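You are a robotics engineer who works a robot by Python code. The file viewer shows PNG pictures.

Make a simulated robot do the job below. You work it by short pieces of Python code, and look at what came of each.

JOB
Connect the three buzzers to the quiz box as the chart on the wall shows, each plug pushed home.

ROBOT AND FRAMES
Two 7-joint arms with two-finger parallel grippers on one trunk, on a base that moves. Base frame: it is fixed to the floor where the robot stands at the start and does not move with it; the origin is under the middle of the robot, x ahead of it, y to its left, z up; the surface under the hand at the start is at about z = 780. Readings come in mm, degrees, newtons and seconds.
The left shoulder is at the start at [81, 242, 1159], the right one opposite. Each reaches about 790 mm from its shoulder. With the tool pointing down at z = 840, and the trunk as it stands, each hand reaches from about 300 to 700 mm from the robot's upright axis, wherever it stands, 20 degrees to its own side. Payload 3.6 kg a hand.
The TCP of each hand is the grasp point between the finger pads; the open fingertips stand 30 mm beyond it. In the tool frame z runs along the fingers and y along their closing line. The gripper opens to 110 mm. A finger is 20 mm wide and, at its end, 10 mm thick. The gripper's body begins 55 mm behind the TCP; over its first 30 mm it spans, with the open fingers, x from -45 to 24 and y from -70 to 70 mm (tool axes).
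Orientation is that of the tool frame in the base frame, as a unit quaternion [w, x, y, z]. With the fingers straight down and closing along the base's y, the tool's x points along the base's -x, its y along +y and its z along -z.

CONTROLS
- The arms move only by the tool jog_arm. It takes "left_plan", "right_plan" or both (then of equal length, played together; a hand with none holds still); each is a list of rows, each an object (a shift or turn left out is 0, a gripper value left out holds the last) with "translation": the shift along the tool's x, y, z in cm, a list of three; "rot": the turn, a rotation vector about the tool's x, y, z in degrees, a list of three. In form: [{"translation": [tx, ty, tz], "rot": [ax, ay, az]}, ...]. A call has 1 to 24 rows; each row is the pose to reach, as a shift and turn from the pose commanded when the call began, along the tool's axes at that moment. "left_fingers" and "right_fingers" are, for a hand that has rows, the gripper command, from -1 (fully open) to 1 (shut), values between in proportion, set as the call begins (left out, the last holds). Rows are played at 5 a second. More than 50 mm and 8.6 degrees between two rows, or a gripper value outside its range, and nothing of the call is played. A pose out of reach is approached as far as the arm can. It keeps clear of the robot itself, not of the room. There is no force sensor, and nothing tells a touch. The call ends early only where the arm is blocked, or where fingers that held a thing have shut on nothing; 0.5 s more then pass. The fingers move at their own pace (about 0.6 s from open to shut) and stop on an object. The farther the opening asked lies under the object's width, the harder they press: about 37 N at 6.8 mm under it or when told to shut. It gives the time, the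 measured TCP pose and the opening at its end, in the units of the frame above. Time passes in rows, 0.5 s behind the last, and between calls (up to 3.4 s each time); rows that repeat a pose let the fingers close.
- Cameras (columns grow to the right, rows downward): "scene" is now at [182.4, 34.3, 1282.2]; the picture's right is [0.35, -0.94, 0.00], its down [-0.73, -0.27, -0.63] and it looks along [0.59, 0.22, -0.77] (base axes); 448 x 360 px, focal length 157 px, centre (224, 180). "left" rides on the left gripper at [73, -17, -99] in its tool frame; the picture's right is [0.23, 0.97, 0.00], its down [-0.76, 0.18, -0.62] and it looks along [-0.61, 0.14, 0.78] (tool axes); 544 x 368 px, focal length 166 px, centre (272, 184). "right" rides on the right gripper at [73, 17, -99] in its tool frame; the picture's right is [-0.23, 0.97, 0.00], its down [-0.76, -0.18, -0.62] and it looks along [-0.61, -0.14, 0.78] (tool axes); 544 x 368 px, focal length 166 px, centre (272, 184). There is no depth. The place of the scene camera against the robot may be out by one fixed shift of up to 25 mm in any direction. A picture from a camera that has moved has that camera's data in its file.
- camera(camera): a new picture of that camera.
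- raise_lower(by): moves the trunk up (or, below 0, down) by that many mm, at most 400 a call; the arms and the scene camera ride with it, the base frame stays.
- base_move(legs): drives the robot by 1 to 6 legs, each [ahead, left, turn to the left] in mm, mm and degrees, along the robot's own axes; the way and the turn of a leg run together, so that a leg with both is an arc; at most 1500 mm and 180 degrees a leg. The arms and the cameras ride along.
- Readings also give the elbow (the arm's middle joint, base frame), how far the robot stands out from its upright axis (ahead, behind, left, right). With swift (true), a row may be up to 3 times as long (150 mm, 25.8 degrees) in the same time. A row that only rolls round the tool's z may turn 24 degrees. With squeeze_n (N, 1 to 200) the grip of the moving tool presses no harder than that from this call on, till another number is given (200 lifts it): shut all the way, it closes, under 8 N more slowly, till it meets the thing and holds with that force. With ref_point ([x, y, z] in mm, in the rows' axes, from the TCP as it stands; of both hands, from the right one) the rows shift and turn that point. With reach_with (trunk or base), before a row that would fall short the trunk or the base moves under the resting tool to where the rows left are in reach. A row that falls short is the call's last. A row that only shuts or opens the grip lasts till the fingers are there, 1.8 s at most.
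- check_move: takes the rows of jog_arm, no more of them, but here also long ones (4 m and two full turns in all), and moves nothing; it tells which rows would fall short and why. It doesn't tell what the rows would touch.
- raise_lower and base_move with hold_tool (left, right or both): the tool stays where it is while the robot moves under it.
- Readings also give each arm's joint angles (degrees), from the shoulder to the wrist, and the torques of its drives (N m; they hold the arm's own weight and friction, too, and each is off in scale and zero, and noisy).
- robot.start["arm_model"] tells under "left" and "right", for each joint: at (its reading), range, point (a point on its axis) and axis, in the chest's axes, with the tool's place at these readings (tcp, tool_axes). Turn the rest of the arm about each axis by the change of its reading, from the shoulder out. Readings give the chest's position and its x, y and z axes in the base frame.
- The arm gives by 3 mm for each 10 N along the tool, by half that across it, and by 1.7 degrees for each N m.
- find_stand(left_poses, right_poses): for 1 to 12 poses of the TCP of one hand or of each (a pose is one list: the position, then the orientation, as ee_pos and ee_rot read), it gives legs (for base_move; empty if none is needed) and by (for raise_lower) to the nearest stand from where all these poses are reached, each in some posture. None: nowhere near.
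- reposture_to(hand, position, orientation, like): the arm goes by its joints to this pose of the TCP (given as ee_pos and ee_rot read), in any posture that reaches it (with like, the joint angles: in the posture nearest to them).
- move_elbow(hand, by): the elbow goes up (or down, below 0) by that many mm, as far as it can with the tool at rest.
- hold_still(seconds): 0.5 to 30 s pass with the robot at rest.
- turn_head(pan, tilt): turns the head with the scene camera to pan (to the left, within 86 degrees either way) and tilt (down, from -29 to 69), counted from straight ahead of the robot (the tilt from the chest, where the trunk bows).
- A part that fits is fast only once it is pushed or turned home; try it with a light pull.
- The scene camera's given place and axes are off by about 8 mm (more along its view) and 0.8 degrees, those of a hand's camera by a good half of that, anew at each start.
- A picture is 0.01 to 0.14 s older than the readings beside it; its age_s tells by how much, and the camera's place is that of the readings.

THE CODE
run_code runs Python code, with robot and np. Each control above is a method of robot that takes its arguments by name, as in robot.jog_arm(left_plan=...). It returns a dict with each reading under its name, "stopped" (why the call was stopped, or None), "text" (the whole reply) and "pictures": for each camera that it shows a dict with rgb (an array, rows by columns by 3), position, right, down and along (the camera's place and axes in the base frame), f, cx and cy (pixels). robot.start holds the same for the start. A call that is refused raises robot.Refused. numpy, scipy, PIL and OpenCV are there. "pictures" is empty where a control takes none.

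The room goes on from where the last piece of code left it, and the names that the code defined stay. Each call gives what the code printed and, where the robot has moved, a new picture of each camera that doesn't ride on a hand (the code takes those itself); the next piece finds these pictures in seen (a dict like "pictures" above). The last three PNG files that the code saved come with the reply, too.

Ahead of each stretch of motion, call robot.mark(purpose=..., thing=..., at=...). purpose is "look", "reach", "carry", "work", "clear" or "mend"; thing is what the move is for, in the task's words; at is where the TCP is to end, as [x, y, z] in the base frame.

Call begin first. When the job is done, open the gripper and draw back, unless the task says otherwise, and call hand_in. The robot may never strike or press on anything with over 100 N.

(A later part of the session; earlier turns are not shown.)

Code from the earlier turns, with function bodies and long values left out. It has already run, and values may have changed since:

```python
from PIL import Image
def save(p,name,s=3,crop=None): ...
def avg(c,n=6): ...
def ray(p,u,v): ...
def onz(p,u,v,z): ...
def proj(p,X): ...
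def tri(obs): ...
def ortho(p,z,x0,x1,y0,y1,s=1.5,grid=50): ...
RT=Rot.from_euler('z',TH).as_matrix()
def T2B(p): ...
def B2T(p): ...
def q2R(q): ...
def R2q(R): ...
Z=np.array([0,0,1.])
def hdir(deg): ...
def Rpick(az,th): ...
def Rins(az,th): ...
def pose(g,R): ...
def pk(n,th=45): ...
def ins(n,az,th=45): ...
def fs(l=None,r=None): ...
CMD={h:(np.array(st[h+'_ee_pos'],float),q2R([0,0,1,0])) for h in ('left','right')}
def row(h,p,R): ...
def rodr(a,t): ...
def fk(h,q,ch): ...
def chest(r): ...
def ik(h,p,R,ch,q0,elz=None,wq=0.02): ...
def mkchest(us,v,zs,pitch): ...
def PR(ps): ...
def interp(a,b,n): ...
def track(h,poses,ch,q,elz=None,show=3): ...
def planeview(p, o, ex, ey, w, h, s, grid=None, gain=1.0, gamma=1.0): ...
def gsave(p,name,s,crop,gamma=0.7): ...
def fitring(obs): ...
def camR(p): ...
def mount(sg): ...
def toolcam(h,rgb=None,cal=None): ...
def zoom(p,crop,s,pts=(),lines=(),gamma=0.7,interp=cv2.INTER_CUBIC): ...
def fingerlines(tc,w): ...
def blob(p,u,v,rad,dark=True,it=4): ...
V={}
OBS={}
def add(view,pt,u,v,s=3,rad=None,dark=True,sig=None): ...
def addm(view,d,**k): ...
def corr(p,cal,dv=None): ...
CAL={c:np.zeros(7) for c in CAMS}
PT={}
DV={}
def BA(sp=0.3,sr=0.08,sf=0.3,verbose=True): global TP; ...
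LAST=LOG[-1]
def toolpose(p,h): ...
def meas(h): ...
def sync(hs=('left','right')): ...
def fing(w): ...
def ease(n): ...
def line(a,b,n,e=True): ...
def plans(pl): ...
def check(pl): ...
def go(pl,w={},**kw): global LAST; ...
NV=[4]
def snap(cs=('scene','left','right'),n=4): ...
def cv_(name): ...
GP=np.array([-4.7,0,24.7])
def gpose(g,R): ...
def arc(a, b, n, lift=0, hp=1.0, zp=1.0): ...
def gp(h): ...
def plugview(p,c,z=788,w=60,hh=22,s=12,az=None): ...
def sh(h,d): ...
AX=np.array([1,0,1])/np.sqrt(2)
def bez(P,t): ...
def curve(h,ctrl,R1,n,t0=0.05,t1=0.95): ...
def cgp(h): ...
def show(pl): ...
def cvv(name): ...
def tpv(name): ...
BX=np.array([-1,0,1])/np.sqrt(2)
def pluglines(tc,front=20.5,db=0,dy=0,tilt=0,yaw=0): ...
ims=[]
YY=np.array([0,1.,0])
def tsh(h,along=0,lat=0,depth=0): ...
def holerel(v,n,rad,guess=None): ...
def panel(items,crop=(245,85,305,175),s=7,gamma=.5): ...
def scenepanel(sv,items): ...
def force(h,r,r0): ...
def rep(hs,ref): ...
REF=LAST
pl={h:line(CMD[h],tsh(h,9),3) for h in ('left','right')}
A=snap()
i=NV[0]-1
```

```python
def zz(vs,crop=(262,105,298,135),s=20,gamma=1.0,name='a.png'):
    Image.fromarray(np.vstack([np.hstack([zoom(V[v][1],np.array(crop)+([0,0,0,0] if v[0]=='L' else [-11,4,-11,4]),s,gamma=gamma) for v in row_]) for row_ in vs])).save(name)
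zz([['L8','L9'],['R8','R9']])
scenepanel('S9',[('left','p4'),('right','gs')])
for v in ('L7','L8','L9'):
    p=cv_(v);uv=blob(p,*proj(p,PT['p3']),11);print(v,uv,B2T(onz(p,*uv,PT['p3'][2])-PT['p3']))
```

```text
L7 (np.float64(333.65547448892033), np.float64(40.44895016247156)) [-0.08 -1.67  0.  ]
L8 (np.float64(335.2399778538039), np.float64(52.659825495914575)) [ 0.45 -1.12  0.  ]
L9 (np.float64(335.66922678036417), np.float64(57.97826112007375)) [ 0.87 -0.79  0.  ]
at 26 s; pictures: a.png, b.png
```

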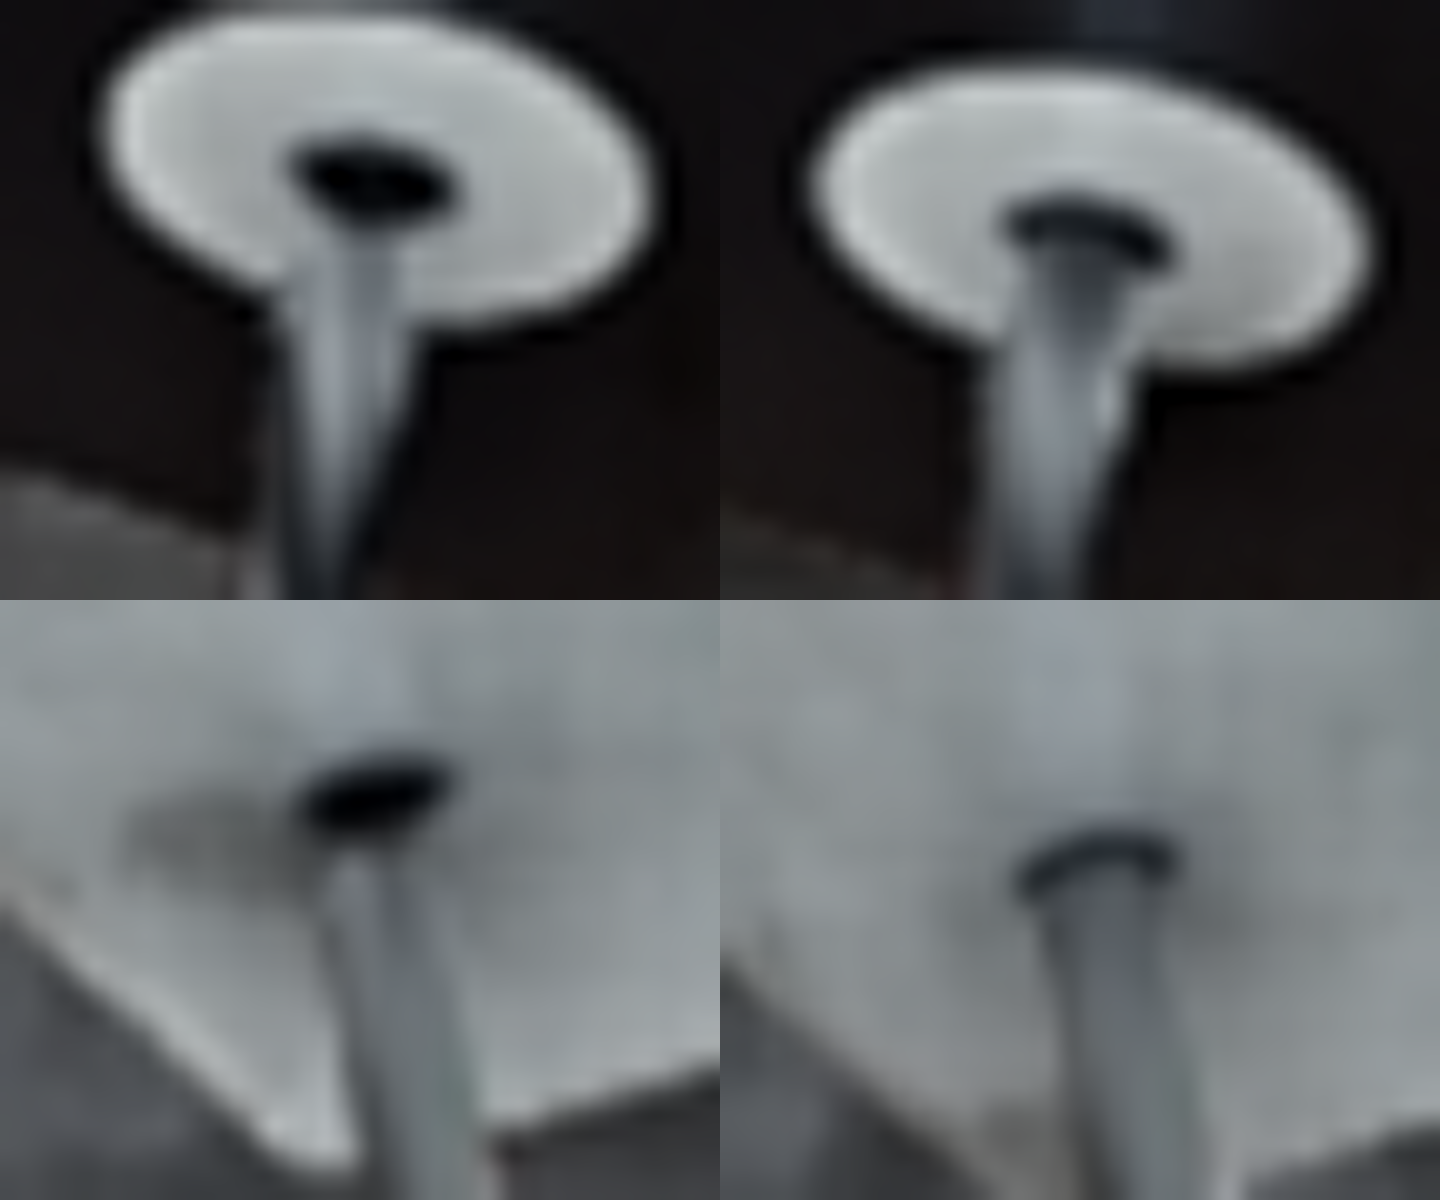

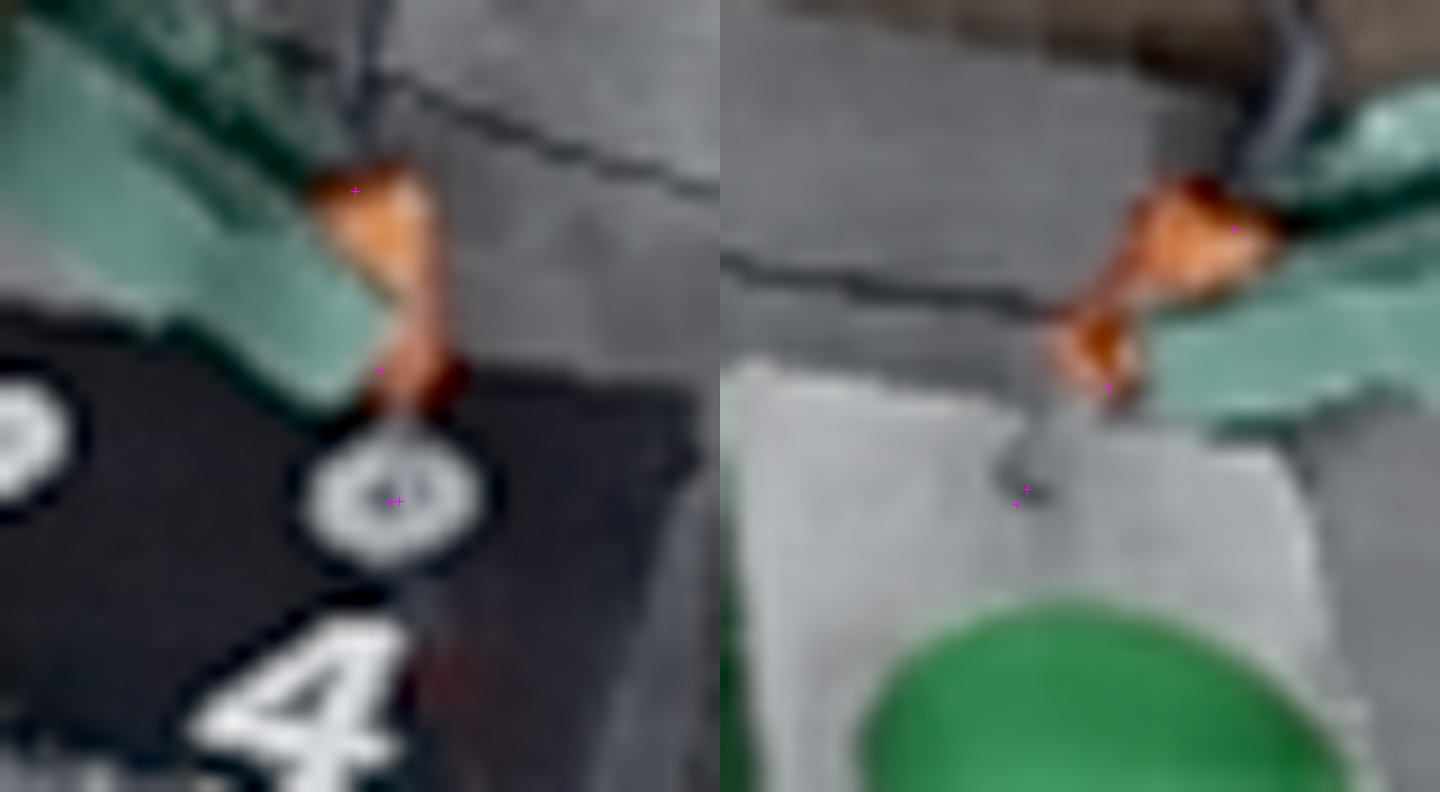

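```python
def scenepanel(sv,items,s=20,n=8):
    p=cv_(sv);ims=[]
    for h,n_ in items:
        tp,R=toolpose(V[h[0].upper()+sv[1:]][1],h);c=proj(p,PT[n_]+Z*25);W_=lambda P:proj(p,tp+np.array(P,float)@R.T)
        sg=-1 if h=='left' else 1
        ln=[W_([[10,sg*15.8,10],[10,sg*15.8,30],[-10,sg*15.8,30],[-10,sg*15.8,10]]),W_([[-10,sg*15.8,30],[-10,sg*5.8,30],[-10,sg*5.8,-30]])]
        for a_,r_ in ((-13.5,7.3),(20.5,7.3),(48.5,2.5)): ln.append(W_([GP+AX*a_+r_*(BX*np.cos(t)+YY*np.sin(t)) for t in np.linspace(0,2*np.pi,17)]))
        cr=(c[0]-18,c[1]-16,c[0]+18,c[1]+16)
        ims.append(np.vstack([zoom(p,cr,s,gamma=.6),zoom(p,cr,s,lines=ln,pts=[proj(p,PT[n_])],gamma=.6)]))
    Image.fromarray(np.hstack(ims)).save('b.png')
scenepanel('S9',[('left','p4'),('right','gs')])
```

```text
at 26 s; pictures: b.png
```

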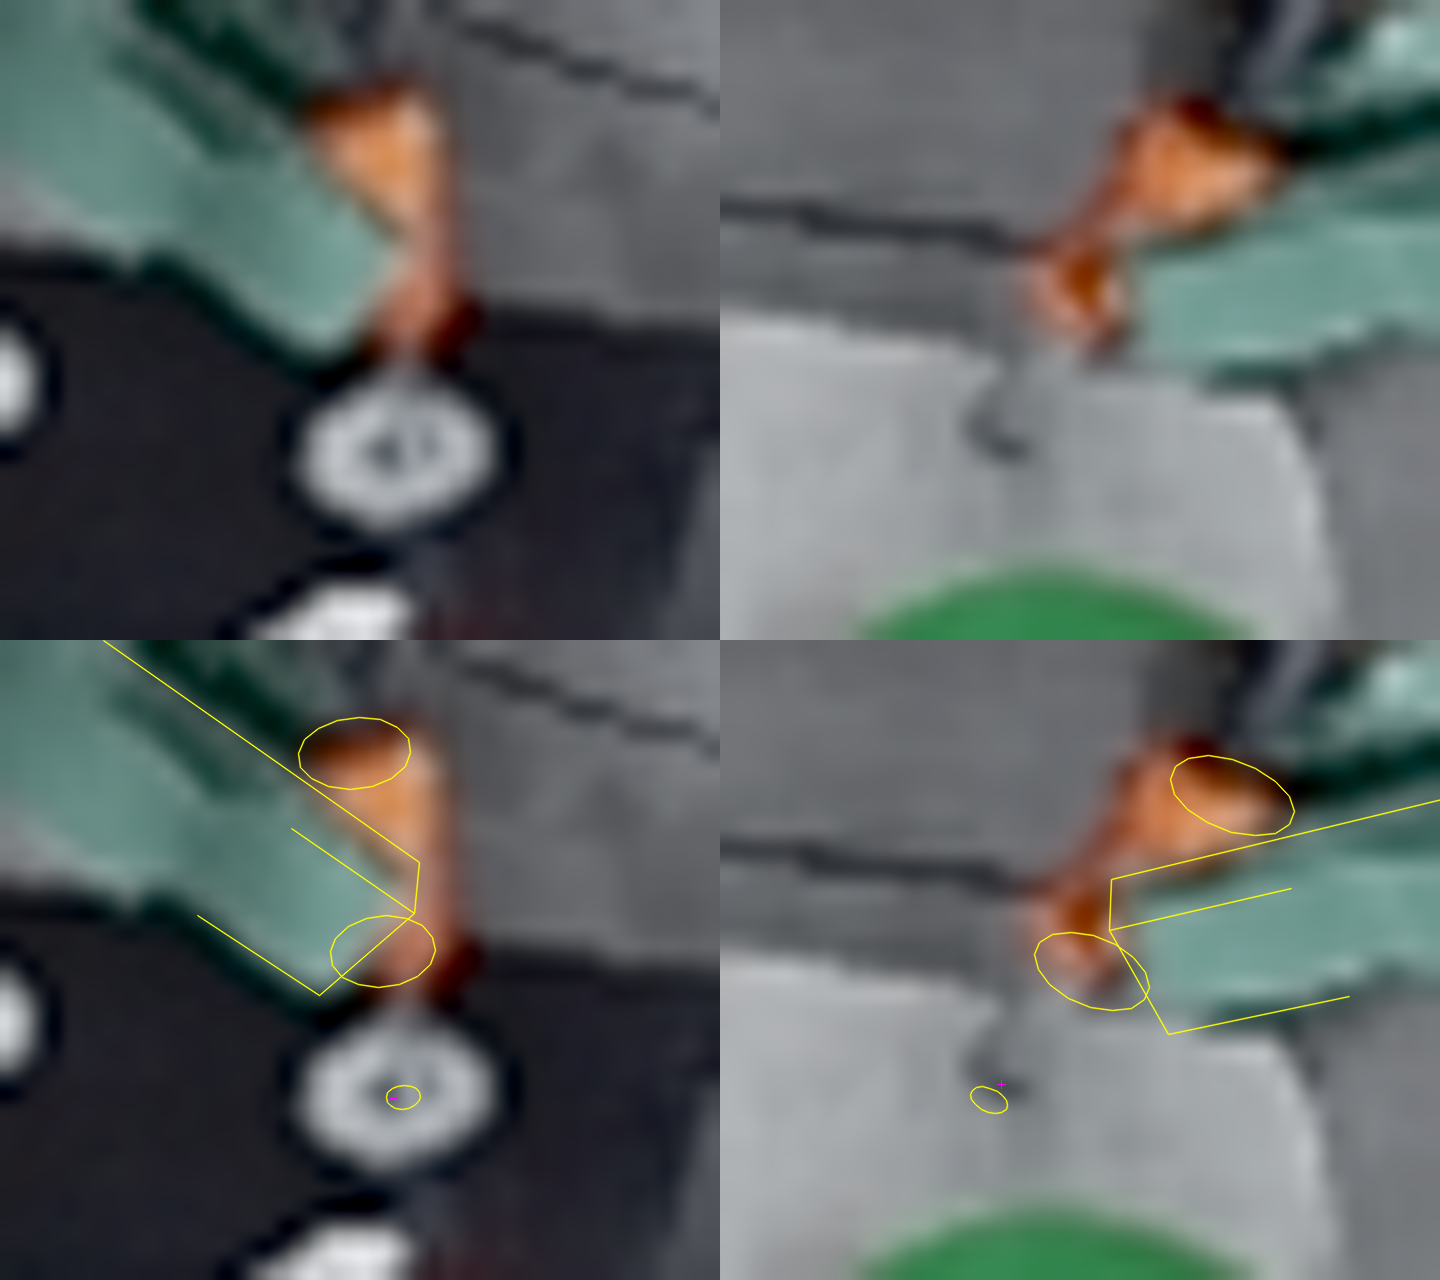

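```python
pl={'left':[tsh('left',-3,0.2,-1.2),tsh('left',-2.5,0.3,-1.8),tsh('left',0,0.3,-1.8),tsh('left',2,0.3,-1.8)],
    'right':[tsh('right',-2.5,0,-0.6),tsh('right',-2,0,-0.8),tsh('right',0,0,-0.8),tsh('right',2,0,-0.8)]}
r=go(pl);rep(pl,REF);A=snap();i=NV[0]-1
holerel('L%d'%i,'p4',0);holerel('R%d'%i,'gs',0)
zz([['L9','L%d'%i],['R9','R%d'%i]],crop=(262,108,298,140))
```

```text
t 26.6 stopped None chest [252.2, 62.9, 1062.6] out [681.0, 308.0, 588.0, 511.0] [151.6, 44.6, 11.3]
left ee [633.1, 362.0, 910.7] err [-1.96  2.06 -1.13] camerr [-1.53  1.89 -0.44] [ 0.38 -0.14 -0.1 ] w 11.7
   q [106.5, 68.5, -92.3, 112.6, 128.1, -56.9, -20.1] tq [11.86, -0.13, 7.14, 0.64, 0.16, 0.84, 0.11] elbowT [ 424.  530. 1057.]
right ee [801.0, -1.6, 880.1] err [ 2.03  0.26 -0.34] camerr [ 2.42 -1.88  0.76] [-0.4  -0.51 -0.08] w 11.5
   q [97.1, 45.0, -82.8, 79.0, 142.1, -74.8, -40.3] tq [15.58, 1.31, 6.96, 1.22, 0.5, 0.81, 0.07] elbowT [ 513. -432. 1022.]
left force on hand: along -0.2 lat -1.0 depth -1.2
right force on hand: along -0.8 lat 1.1 depth -2.6
view 10
L10 p4 seen: along 41.8 lat -0.3 depth 1.2 | by pose: lat -0.3 depth 1.2 [278.2  124.53]
R10 gs seen: along 40.4 lat -0.3 depth 2.2 | by pose: lat -0.3 depth 2.2 [270.93 129.94]
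at 27 s; pictures: scene, a.png
```

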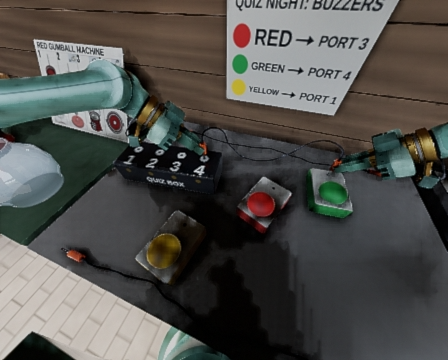

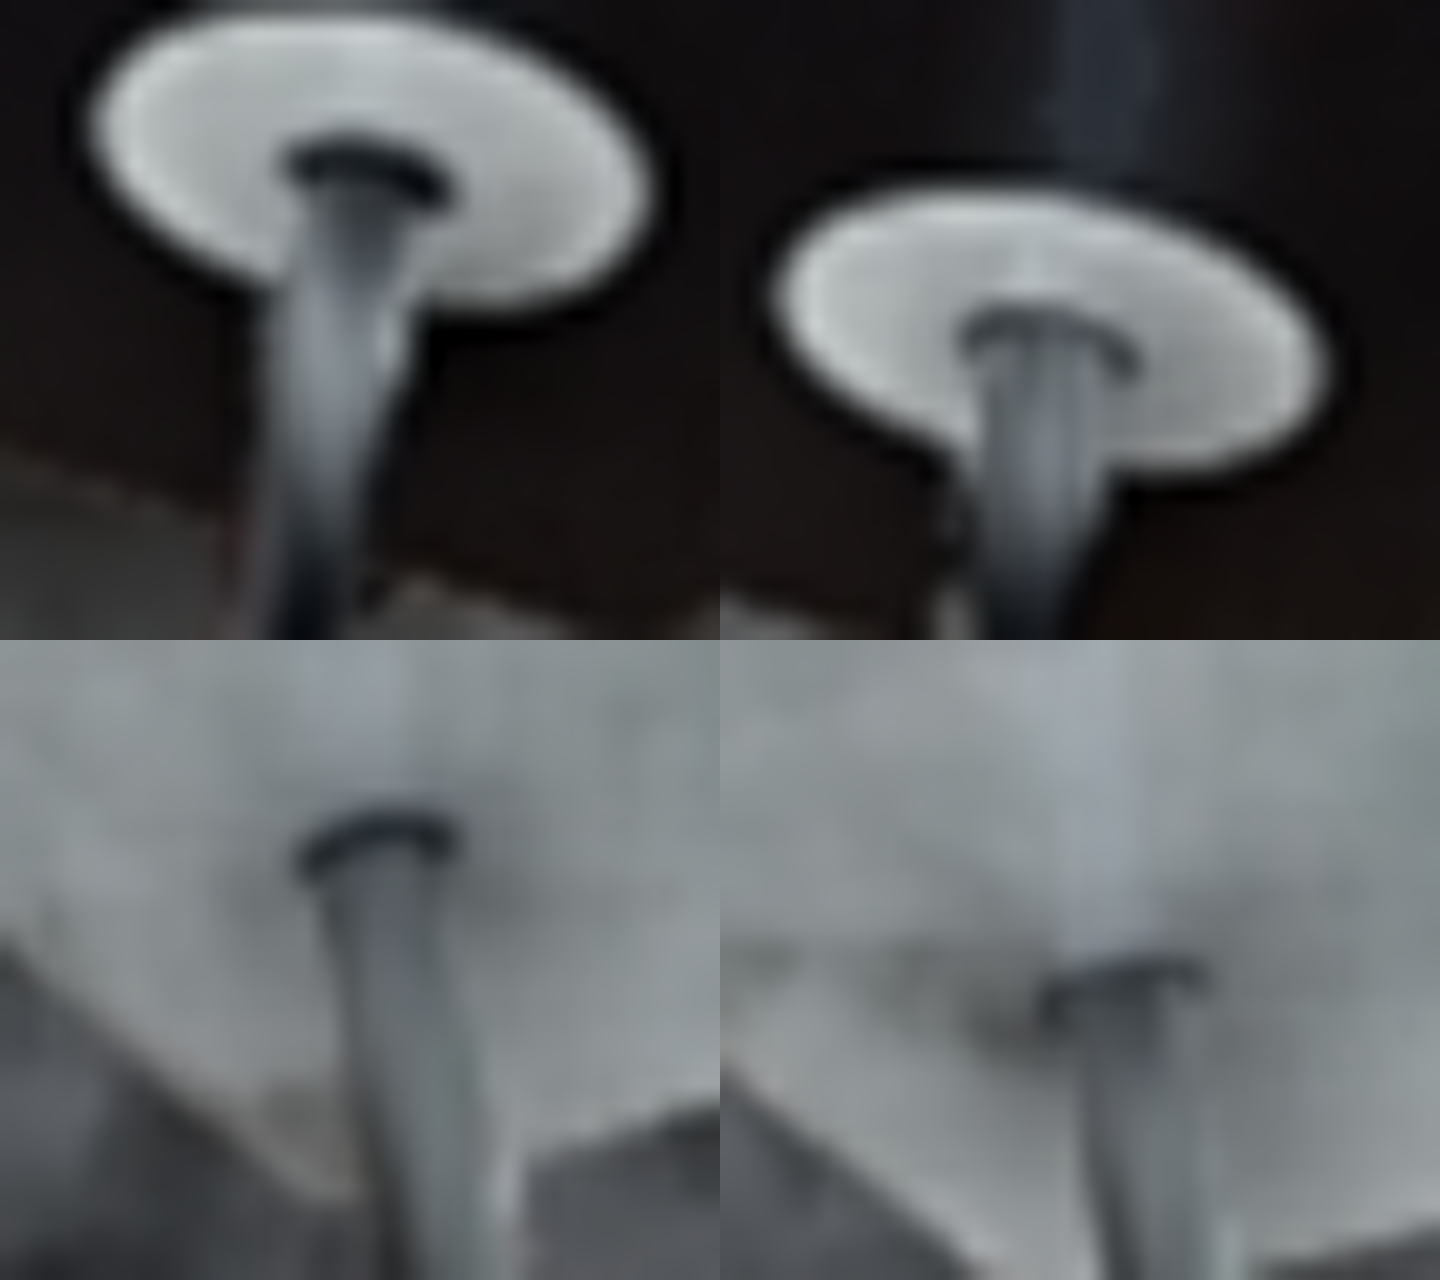

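```python
REF=LAST
pl={h:line(CMD[h],tsh(h,30),6) for h in ('left','right')}
r=go(pl);rep(pl,REF);A=snap();i=NV[0]-1
holerel('L%d'%i,'p4',0);holerel('R%d'%i,'gs',0)
zz([['L%d'%i,'R%d'%i]],crop=(250,120,305,175),s=14,gamma=.6)
save(A['scene'],'b.png',6,(105,110,365,230))
```

```text
t 28.2 stopped None chest [248.9, 61.8, 1062.9] out [680.0, 308.0, 587.0, 508.0] [151.6, 44.7, 11.3]
left ee [632.8, 362.6, 889.1] err [-2.26  2.66  7.27] camerr [-2.2   1.53  6.14] [-0.1  -0.78  0.1 ] w 11.7
   q [102.4, 68.4, -92.4, 112.1, 125.8, -52.8, -23.5] tq [3.38, -0.48, 0.45, 1.28, -0.67, -1.4, -0.03] elbowT [ 422.  532. 1047.]
right ee [801.1, -1.5, 856.6] err [2.13 0.36 6.16] camerr [ 1.09 -1.05  6.35] [ 0.39 -0.7  -0.28] w 11.5
   q [94.6, 44.5, -83.7, 77.5, 141.8, -71.8, -44.4] tq [8.97, 0.2, 1.73, 0.4, -0.98, -0.38, 0.02] elbowT [ 515. -429. 1011.]
left force on hand: along -16.6 lat 2.1 depth -0.1
right force on hand: along -13.3 lat 0.3 depth -1.2
view 11
L11 p4 seen: along 18.6 lat 0.3 depth 0.7 | by pose: lat 0.3 depth 0.7 [274.6  148.73]
R11 gs seen: along 16.3 lat -1.5 depth 0.6 | by pose: lat -1.5 depth 0.6 [273.47 153.78]
at 28 s; pictures: scene, a.png, b.png
```

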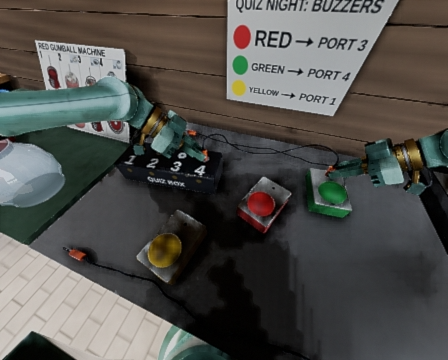

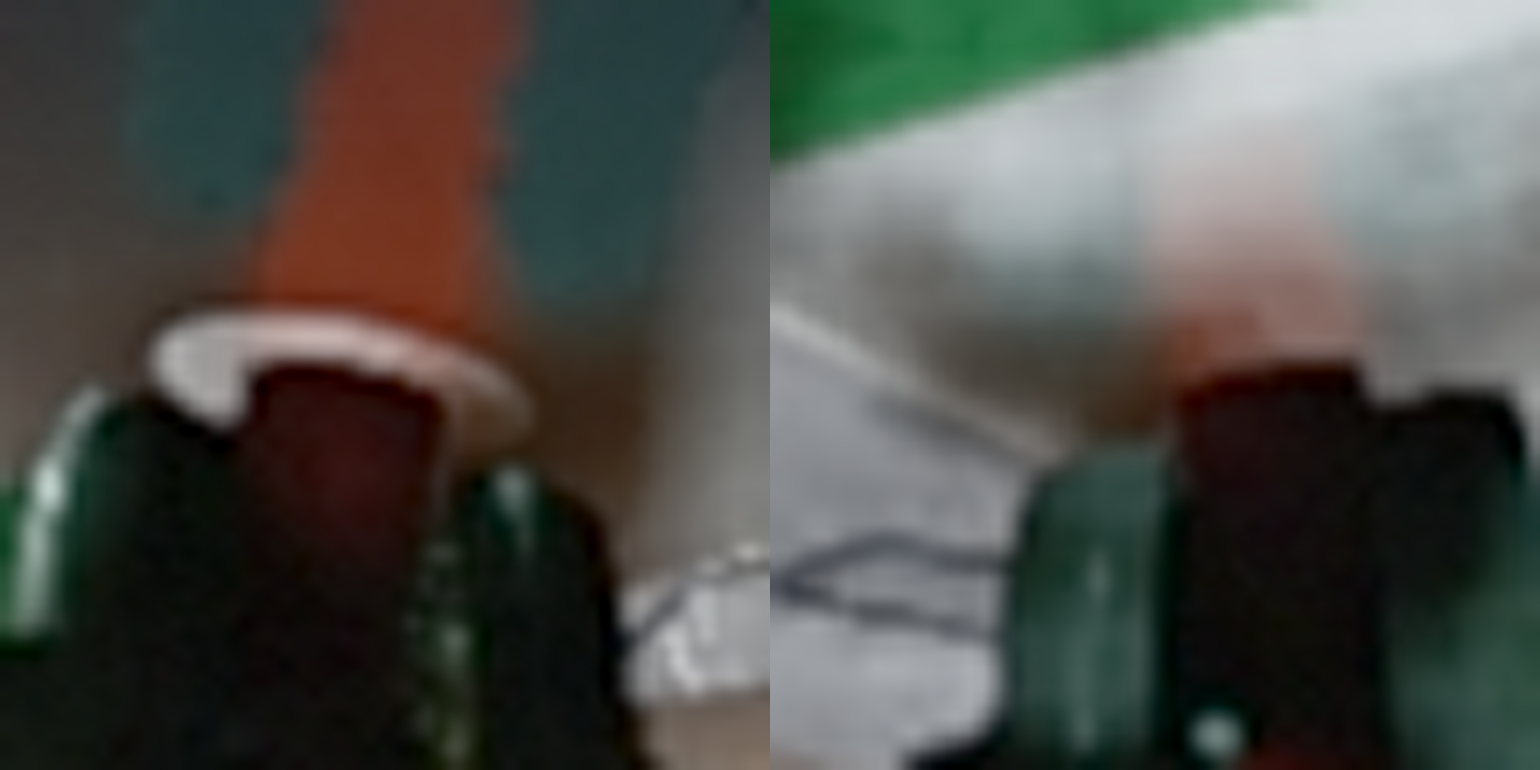

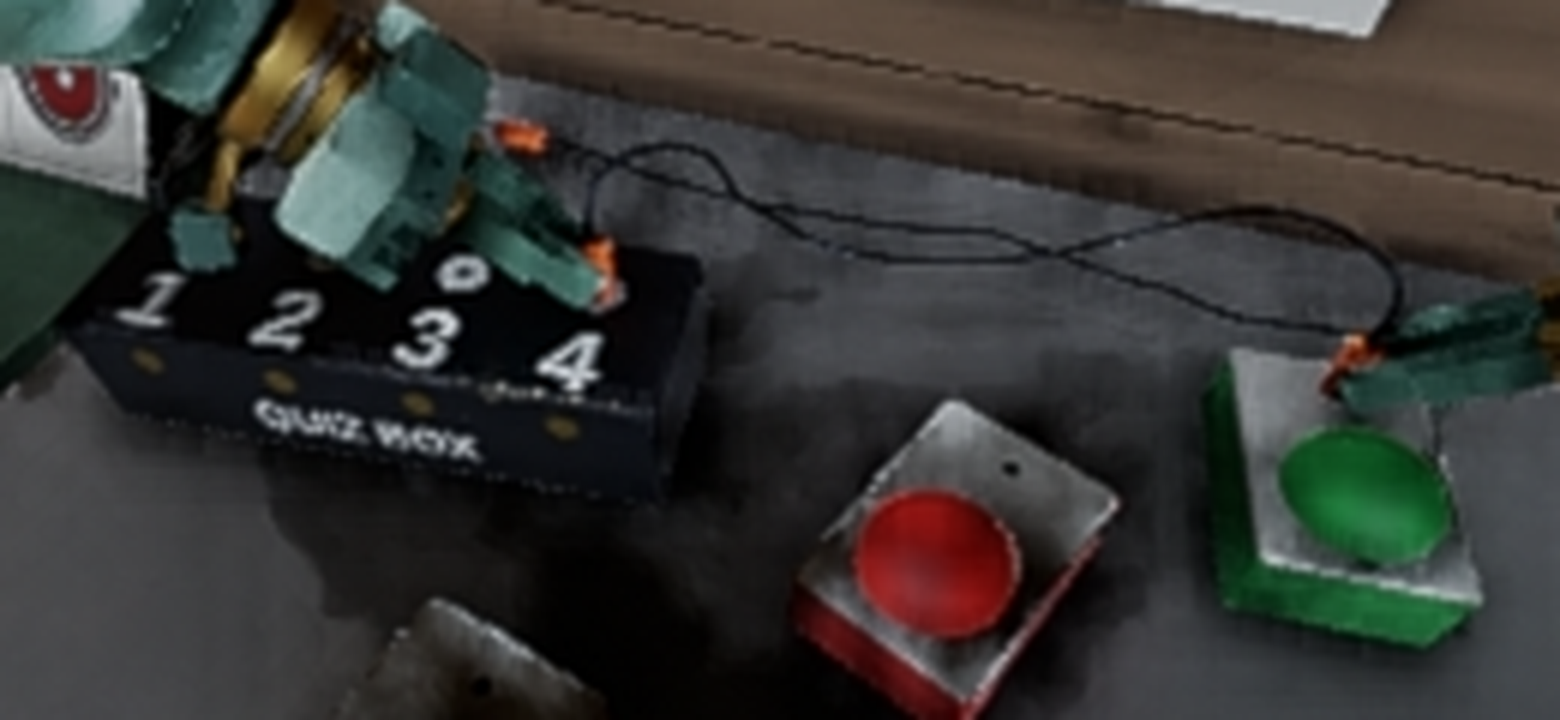

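```python
robot.mark(purpose='work',thing='light pull on the plugs in port 4 and the green buzzer',at=tsh('left',-9.5)[0].tolist())
pl={'left':line(CMD['left'],tsh('left',-10),3),'right':line(CMD['right'],tsh('right',-9),3)}
r=go(pl);rep(pl,REF);A=snap();i=NV[0]-1
holerel('L%d'%i,'p4',0);holerel('R%d'%i,'gs',0)
zz([['L11','R11'],['L%d'%i,'R%d'%i]],crop=(250,120,305,165),s=14,gamma=.6)
for v in ('L10','L11','L12'):
    p=cv_(v);uv=blob(p,*proj(p,PT['p3']),10);print(v,uv,B2T(onz(p,*uv,PT['p3'][2])-PT['p3']))
```

```text
t 29.2 stopped None chest [252.7, 63.5, 1063.4] out [681.0, 308.0, 587.0, 508.0] [151.6, 44.6, 11.3]
left ee [635.0, 361.4, 888.4] err [-0.06  1.46 -3.43] camerr [-0.93  1.58 -3.21] [ 0.35  0.02 -0.26] w 11.7
   q [103.2, 68.3, -92.3, 112.3, 126.0, -54.3, -22.2] tq [14.69, -0.4, 8.39, 0.13, 0.29, 1.22, 0.11] elbowT [ 422.  533. 1047.]
right ee [801.9, -1.3, 857.5] err [ 2.93  0.56 -1.94] camerr [1.92 0.53 0.55] [-0.36 -0.53 -0.08] w 11.5
   q [95.2, 44.5, -83.9, 78.2, 141.4, -72.3, -43.2] tq [17.84, 1.41, 8.18, 1.13, 0.82, 0.91, 0.09] elbowT [ 514. -431. 1018.]
left force on hand: along 3.8 lat -0.7 depth 0.7
right force on hand: along 3.8 lat -0.7 depth 1.4
view 12
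L12 p4 seen: along 19.0 lat -0.4 depth 0.6 | by pose: lat -0.4 depth 0.6 [273.91 148.13]
R12 gs seen: along 19.2 lat -0.7 depth -0.5 | by pose: lat -0.7 depth -0.5 [273.65 150.27]
L10 (np.float64(330.6935925351935), np.float64(72.98410913785237)) [ 1.04 -0.86  0.  ]
L11 (np.float64(325.7330556808907), np.float64(114.21765636327689)) [ 0.05 -0.49  0.  ]
L12 (np.float64(325.3024078809927), np.float64(111.97927997694774)) [ 0.93 -0.57  0.  ]
at 29 s; pictures: scene, a.png
```

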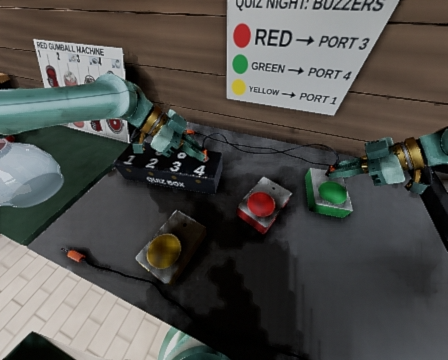

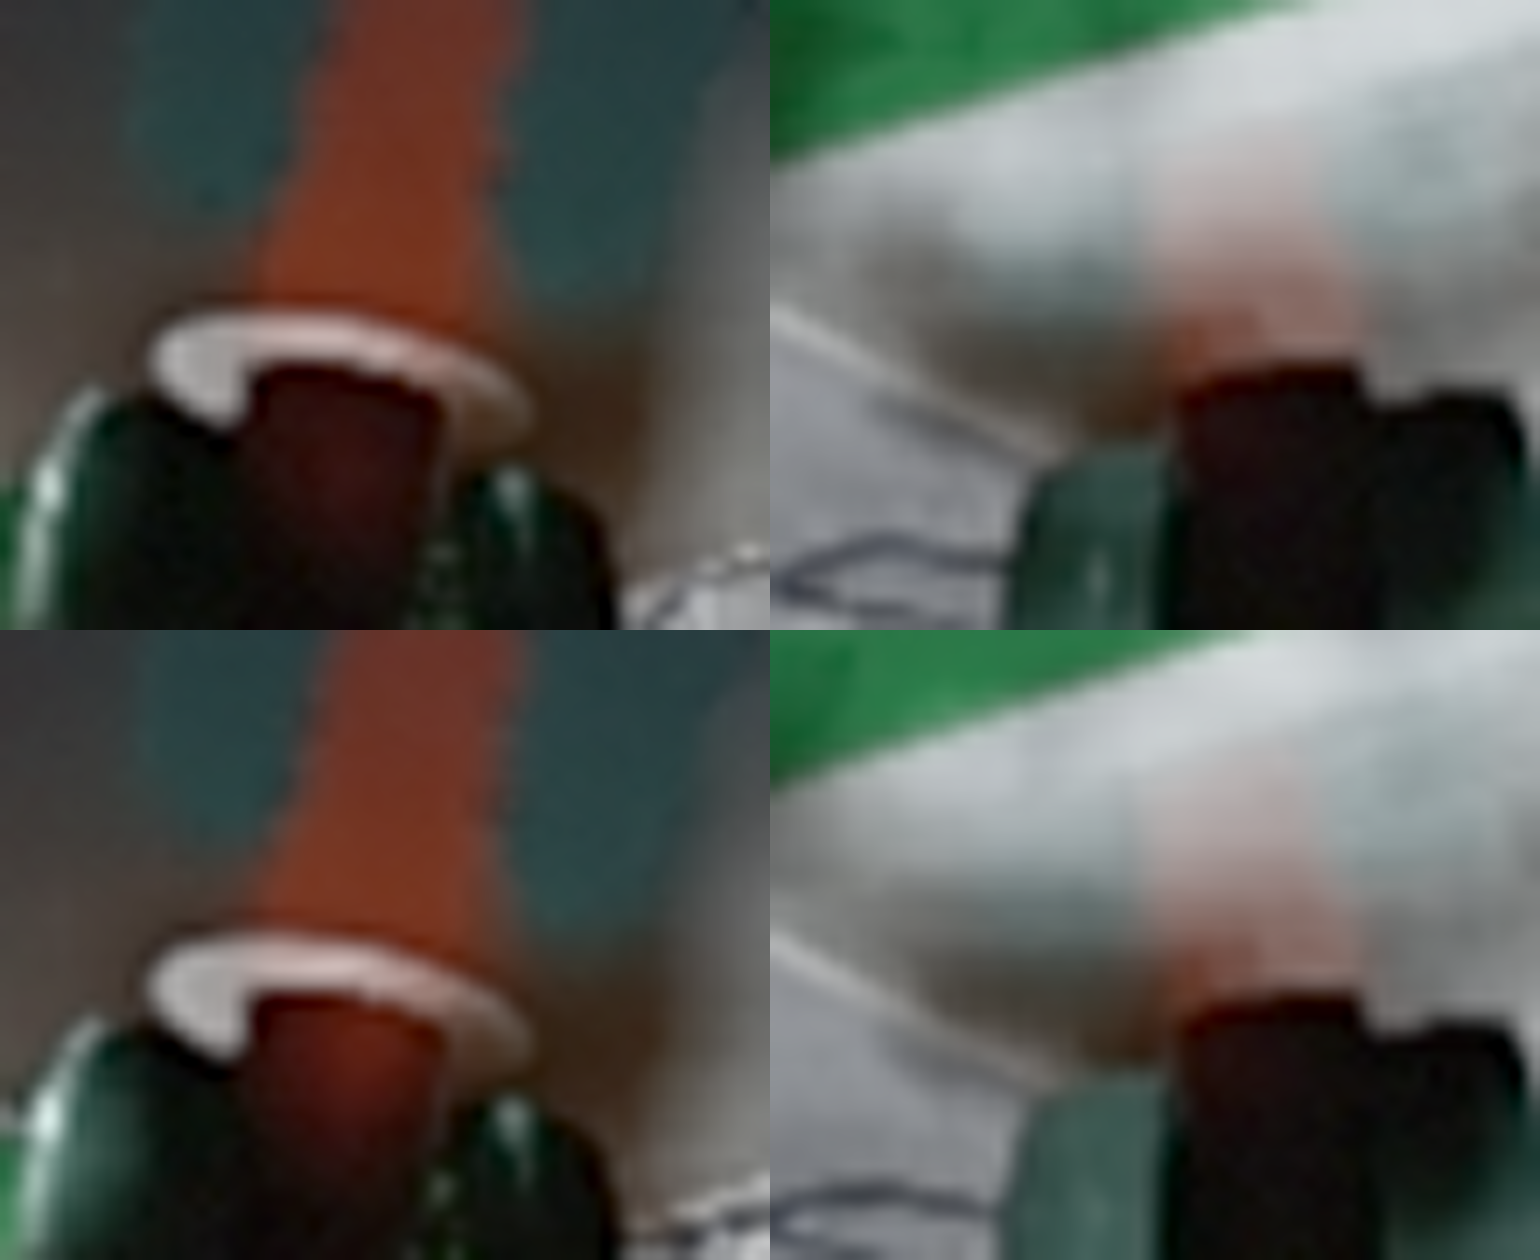

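```python
gsave(A['right'],'right.png',2.5,None);gsave(A['left'],'left.png',2.5,None)
Image.fromarray(np.hstack([planeview(cv_(v),T2B([0,13,0]),RT[:,0],Z,(200,500),(600,1100),1.5,25,gamma=0.6) for v in ('R7','R12','R3')])).save('a.png')
print(B2T(onz(cv_('S3'),1128/3,521/3,788)),B2T(onz(cv_('S3'),1163/3,560/3,788)),B2T(onz(cv_('R6'),225+(795-760)/8,105+615/8,790)),B2T(onz(cv_('R5'),451/2,307/2,788)))
print(B2T(onz(cv_('L5'),654/2,306/2,788)),B2T(onz(cv_('L5'),666/2,218/2,788)))
for h in ('left','right'): print(B2T(fk(h,LAST[h+'_joint angles'],chest(LAST))[2][1]))
```

```text
[ 887.49 -310.43  788.  ] [ 839.86 -331.63  788.  ] [ 886.43 -325.27  790.  ] [ 888.09 -354.54  788.  ]
[891.39 358.38 788.  ] [892.   402.62 788.  ]
[ 280.16  251.89 1058.11]
[ 277.89 -231.5  1058.15]
at 29 s; pictures: right.png, left.png, a.png
```

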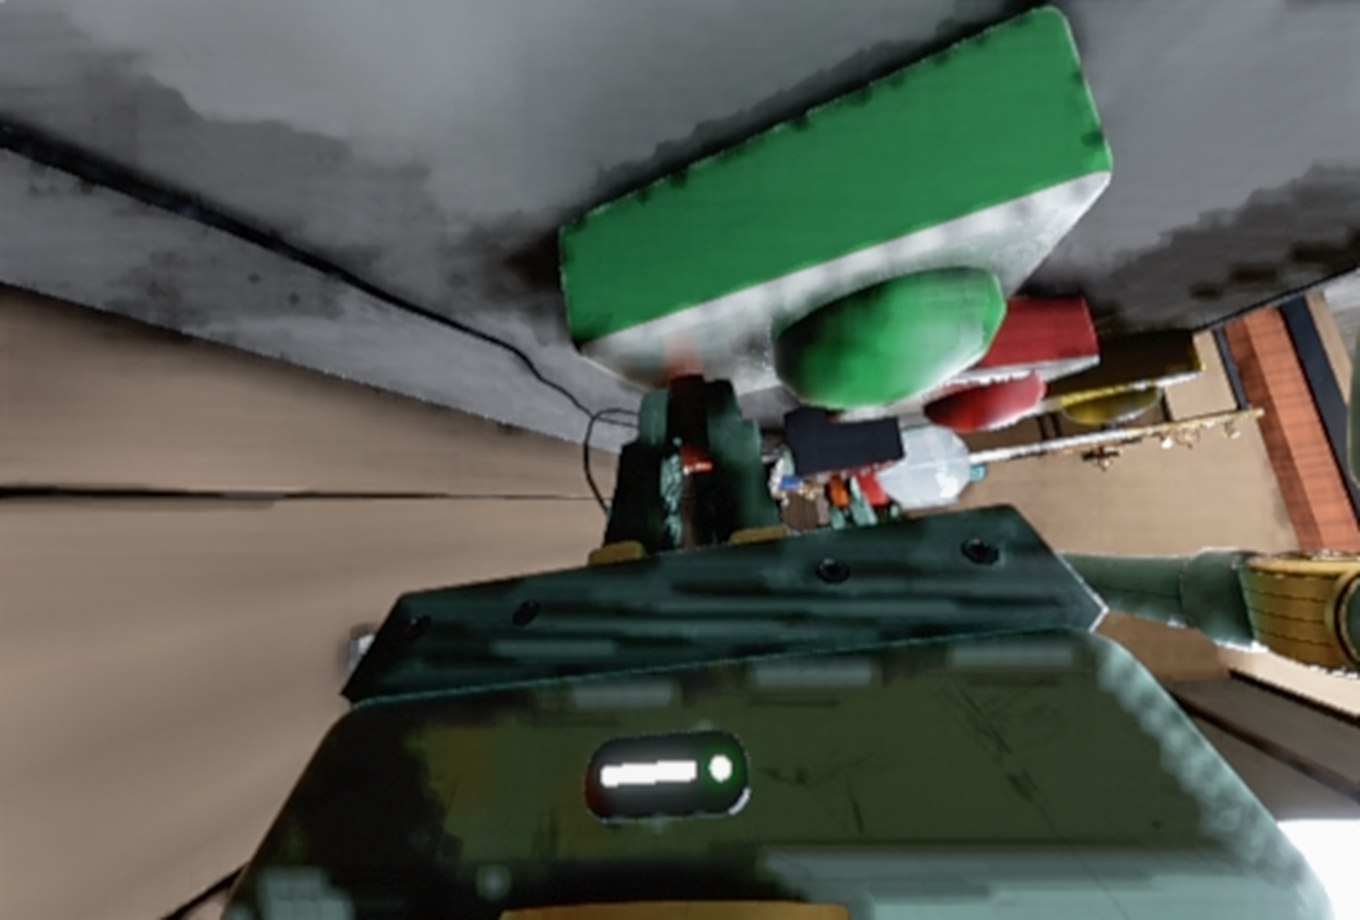

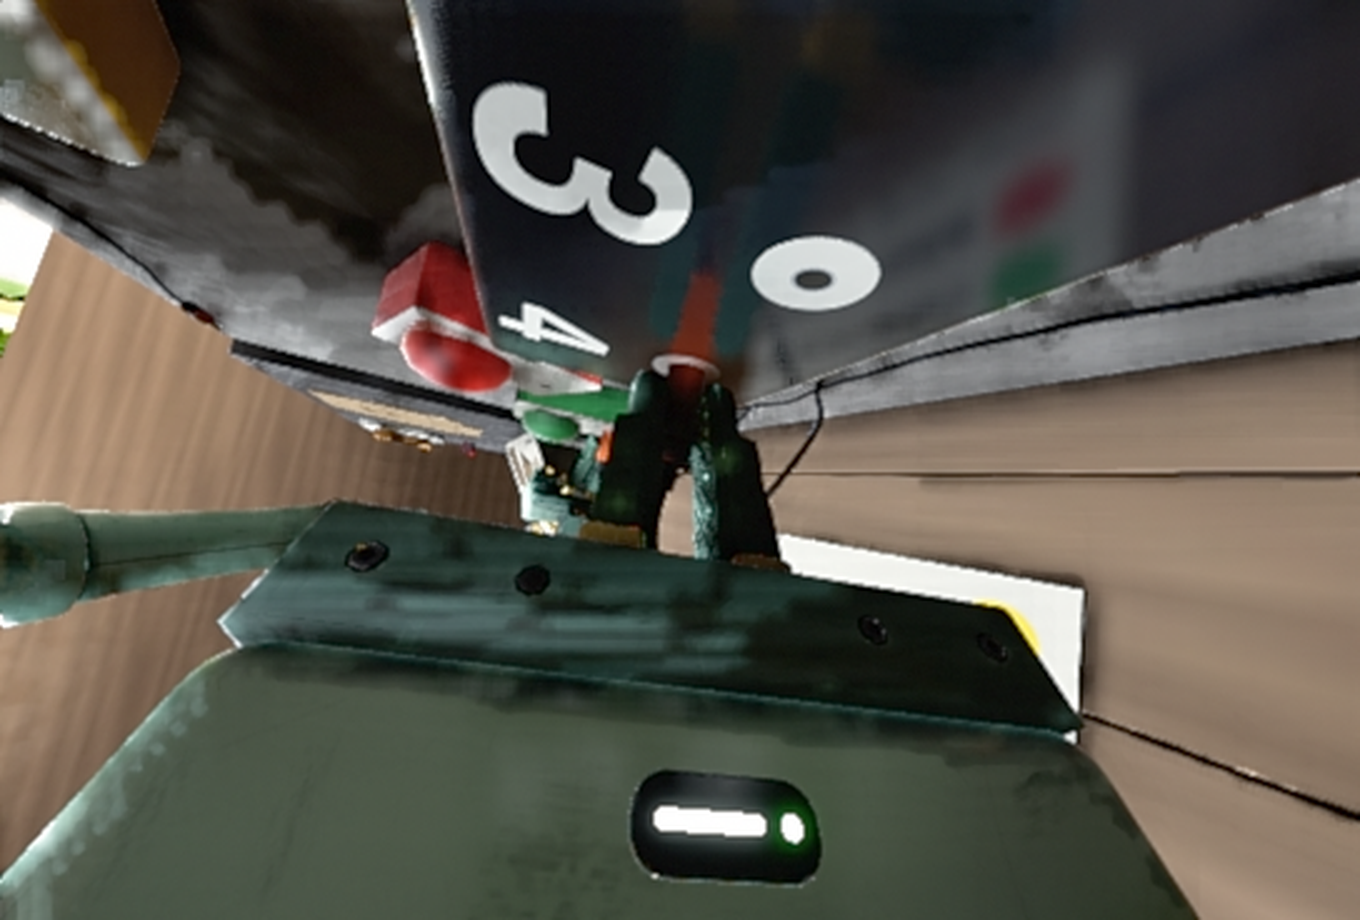

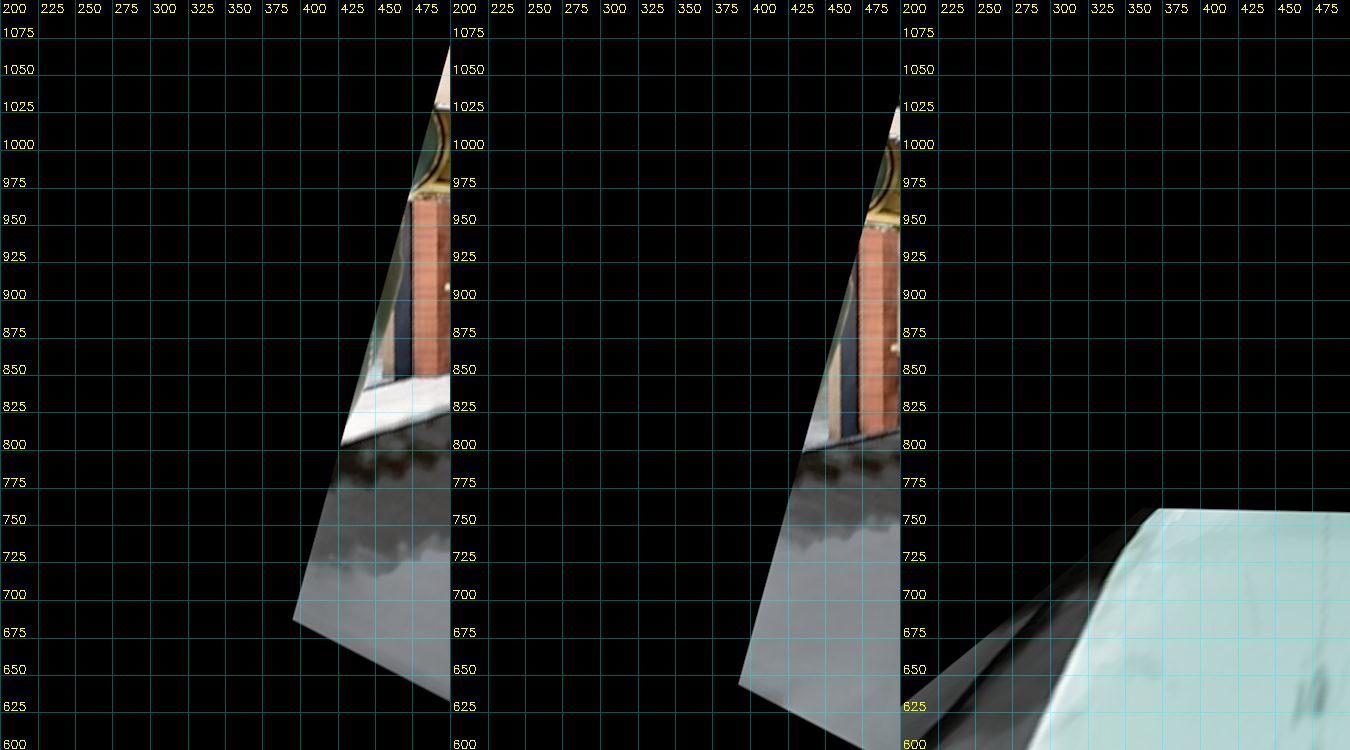

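```python
robot.mark(purpose='clear',thing='plugs in port 4 and the green buzzer',at=CMD['right'][0].tolist())
r=go({'left':[tsh('left',2.2)],'right':[tsh('right',1.2)]},{'left':32,'right':32})
def back(h,d): return cgp(h)-CMD[h][1][:,2]*d
pl={'left':curve('left',[back('left',110),T2B([700,310,985]),T2B([720,330,985])],Rpick(101.8,45),18,t0=.12,t1=1),
    'right':curve('right',[back('right',110),T2B([795,-330,905]),T2B([805,-392,880])],Rpick(-78.2-11,45),18,t0=.12,t1=1)}
show(pl);c=check(pl);print(c)
if 'every row' in c:
    robot.mark(purpose='reach',thing='right plug of the far lead',at=pl['right'][-1][0].tolist())
    r=go(pl);A=snap()
    for c in ('scene','left','right'): save(A[c],c+'.png',3)
```

```text
t 30.3 stopped None chest [252.4, 62.6, 1061.2] out [682.0, 308.0, 587.0, 507.0] [151.6, 44.7, 11.3]
left ee [634.3, 361.6, 888.0] err [-0.76  1.66 -1.63] camerr [-0.25  1.2  -1.52] [ 0.47 -0.04 -0.34] w 31.8
   q [103.0, 68.0, -92.4, 112.0, 126.0, -54.3, -22.3] tq [11.49, 0.5, 6.66, 0.72, 0.33, 0.54, 0.05] elbowT [ 422.  529. 1048.]
right ee [802.0, -2.0, 858.7] err [ 3.03 -0.14  0.46] camerr [ 1.84 -0.85  0.21] [-0.33 -0.58  0.1 ] w 31.8
   q [95.2, 44.4, -83.8, 77.8, 141.6, -72.5, -43.3] tq [15.67, 2.65, 6.69, 0.77, 0.37, 0.39, 0.1] elbowT [ 514. -431. 1018.]
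left
  gp [700. 210. 883.] tip [700. 210. 834.] step 10 0.0
  gp [697. 218. 892.] tip [697. 218. 843.] step 12 0.0
  gp [695. 228. 902.] tip [694. 230. 853.] step 14 3.4
  gp [693. 238. 912.] tip [692. 244. 864.] step 15 4.7
  gp [691. 248. 923.] tip [690. 259. 875.] step 15 5.3
  gp [691. 258. 933.] tip [688. 274. 887.] step 15 5.8
  gp [691. 268. 943.] tip [688. 288. 899.] step 14 6.2
  gp [692. 278. 952.] tip [689. 303. 910.] step 13 6.5
  gp [694. 286. 959.] tip [690. 316. 921.] step 11 6.7
  gp [696. 294. 966.] tip [693. 328. 932.] step 10 6.8
  gp [699. 302. 972.] tip [696. 339. 941.] step 8 6.8
  gp [703. 308. 976.] tip [699. 349. 950.] step 7 6.7
  gp [706. 313. 980.] tip [703. 357. 959.] step 6 6.5
  gp [709. 318. 982.] tip [707. 364. 966.] step 5 6.2
  gp [713. 322. 984.] tip [711. 369. 972.] step 4 5.9
  gp [716. 325. 984.] tip [714. 373. 977.] step 3 5.4
  gp [718. 328. 985.] tip [717. 376. 982.] step 3 4.8
  gp [720. 330. 985.] tip [720. 379. 985.] step 2 4.1
right
  gp [ 783. -152.  851.] tip [ 783. -152.  803.] step 10 0.0
  gp [ 782. -162.  860.] tip [ 782. -162.  811.] step 13 0.0
  gp [ 782. -174.  868.] tip [ 782. -176.  820.] step 15 3.4
  gp [ 782. -187.  877.] tip [ 781. -194.  829.] step 16 4.6
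  gp [ 782. -203.  884.] tip [ 781. -214.  837.] step 17 5.2
  gp [ 783. -219.  891.] tip [ 781. -235.  845.] step 17 5.7
  gp [ 784. -237.  895.] tip [ 781. -257.  852.] step 17 6.1
  gp [ 786. -256.  899.] tip [ 782. -280.  857.] step 17 6.4
  gp [ 788. -274.  901.] tip [ 783. -303.  862.] step 16 6.6
  gp [ 790. -292.  901.] tip [ 785. -326.  866.] step 16 6.7
  gp [ 792. -310.  900.] tip [ 786. -347.  869.] step 15 6.7
  gp [ 795. -327.  898.] tip [ 788. -367.  872.] step 14 6.6
  gp [ 797. -342.  895.] tip [ 790. -385.  874.] step 13 6.4
  gp [ 799. -356.  892.] tip [ 791. -401.  875.] step 12 6.1
  gp [ 801. -368.  889.] tip [ 793. -414.  877.] step 11 5.8
  gp [ 803. -378.  885.] tip [ 794. -425.  878.] step 9 5.3
  gp [ 804. -386.  882.] tip [ 795. -433.  879.] step 8 4.7
  gp [ 805. -392.  880.] tip [ 796. -440.  880.] step 6 4.1
every row is in reach
t 34.3 stopped None chest [252.7, 62.4, 1061.0] out [734.0, 308.0, 452.0, 426.0] [151.6, 44.6, 11.3]
left ee [639.0, 455.6, 1005.2] err [-1.19 -0.82 -0.59] camerr [-0.18  0.76 -0.86] [0.22 0.21 0.03] w 31.8
   q [140.9, 29.5, -125.1, 93.6, 146.5, -141.4, 14.9] tq [16.13, -1.47, 5.18, -2.1, -0.42, -0.66, 0.06] elbowT [ 523.  386. 1207.]
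right ee [870.1, -204.8, 900.8] err [2.15 0.16 0.01] camerr [1.32 0.37 1.  ] [ 0.15 -0.16 -0.22] w 31.8
   q [116.7, 25.0, -119.1, 55.5, 123.1, -129.5, -6.4] tq [18.99, 0.88, 3.91, -2.25, -0.76, -0.48, 0.11] elbowT [ 568. -339. 1097.]
view 13
at 34 s; pictures: scene, scene.png, left.png, right.png
```

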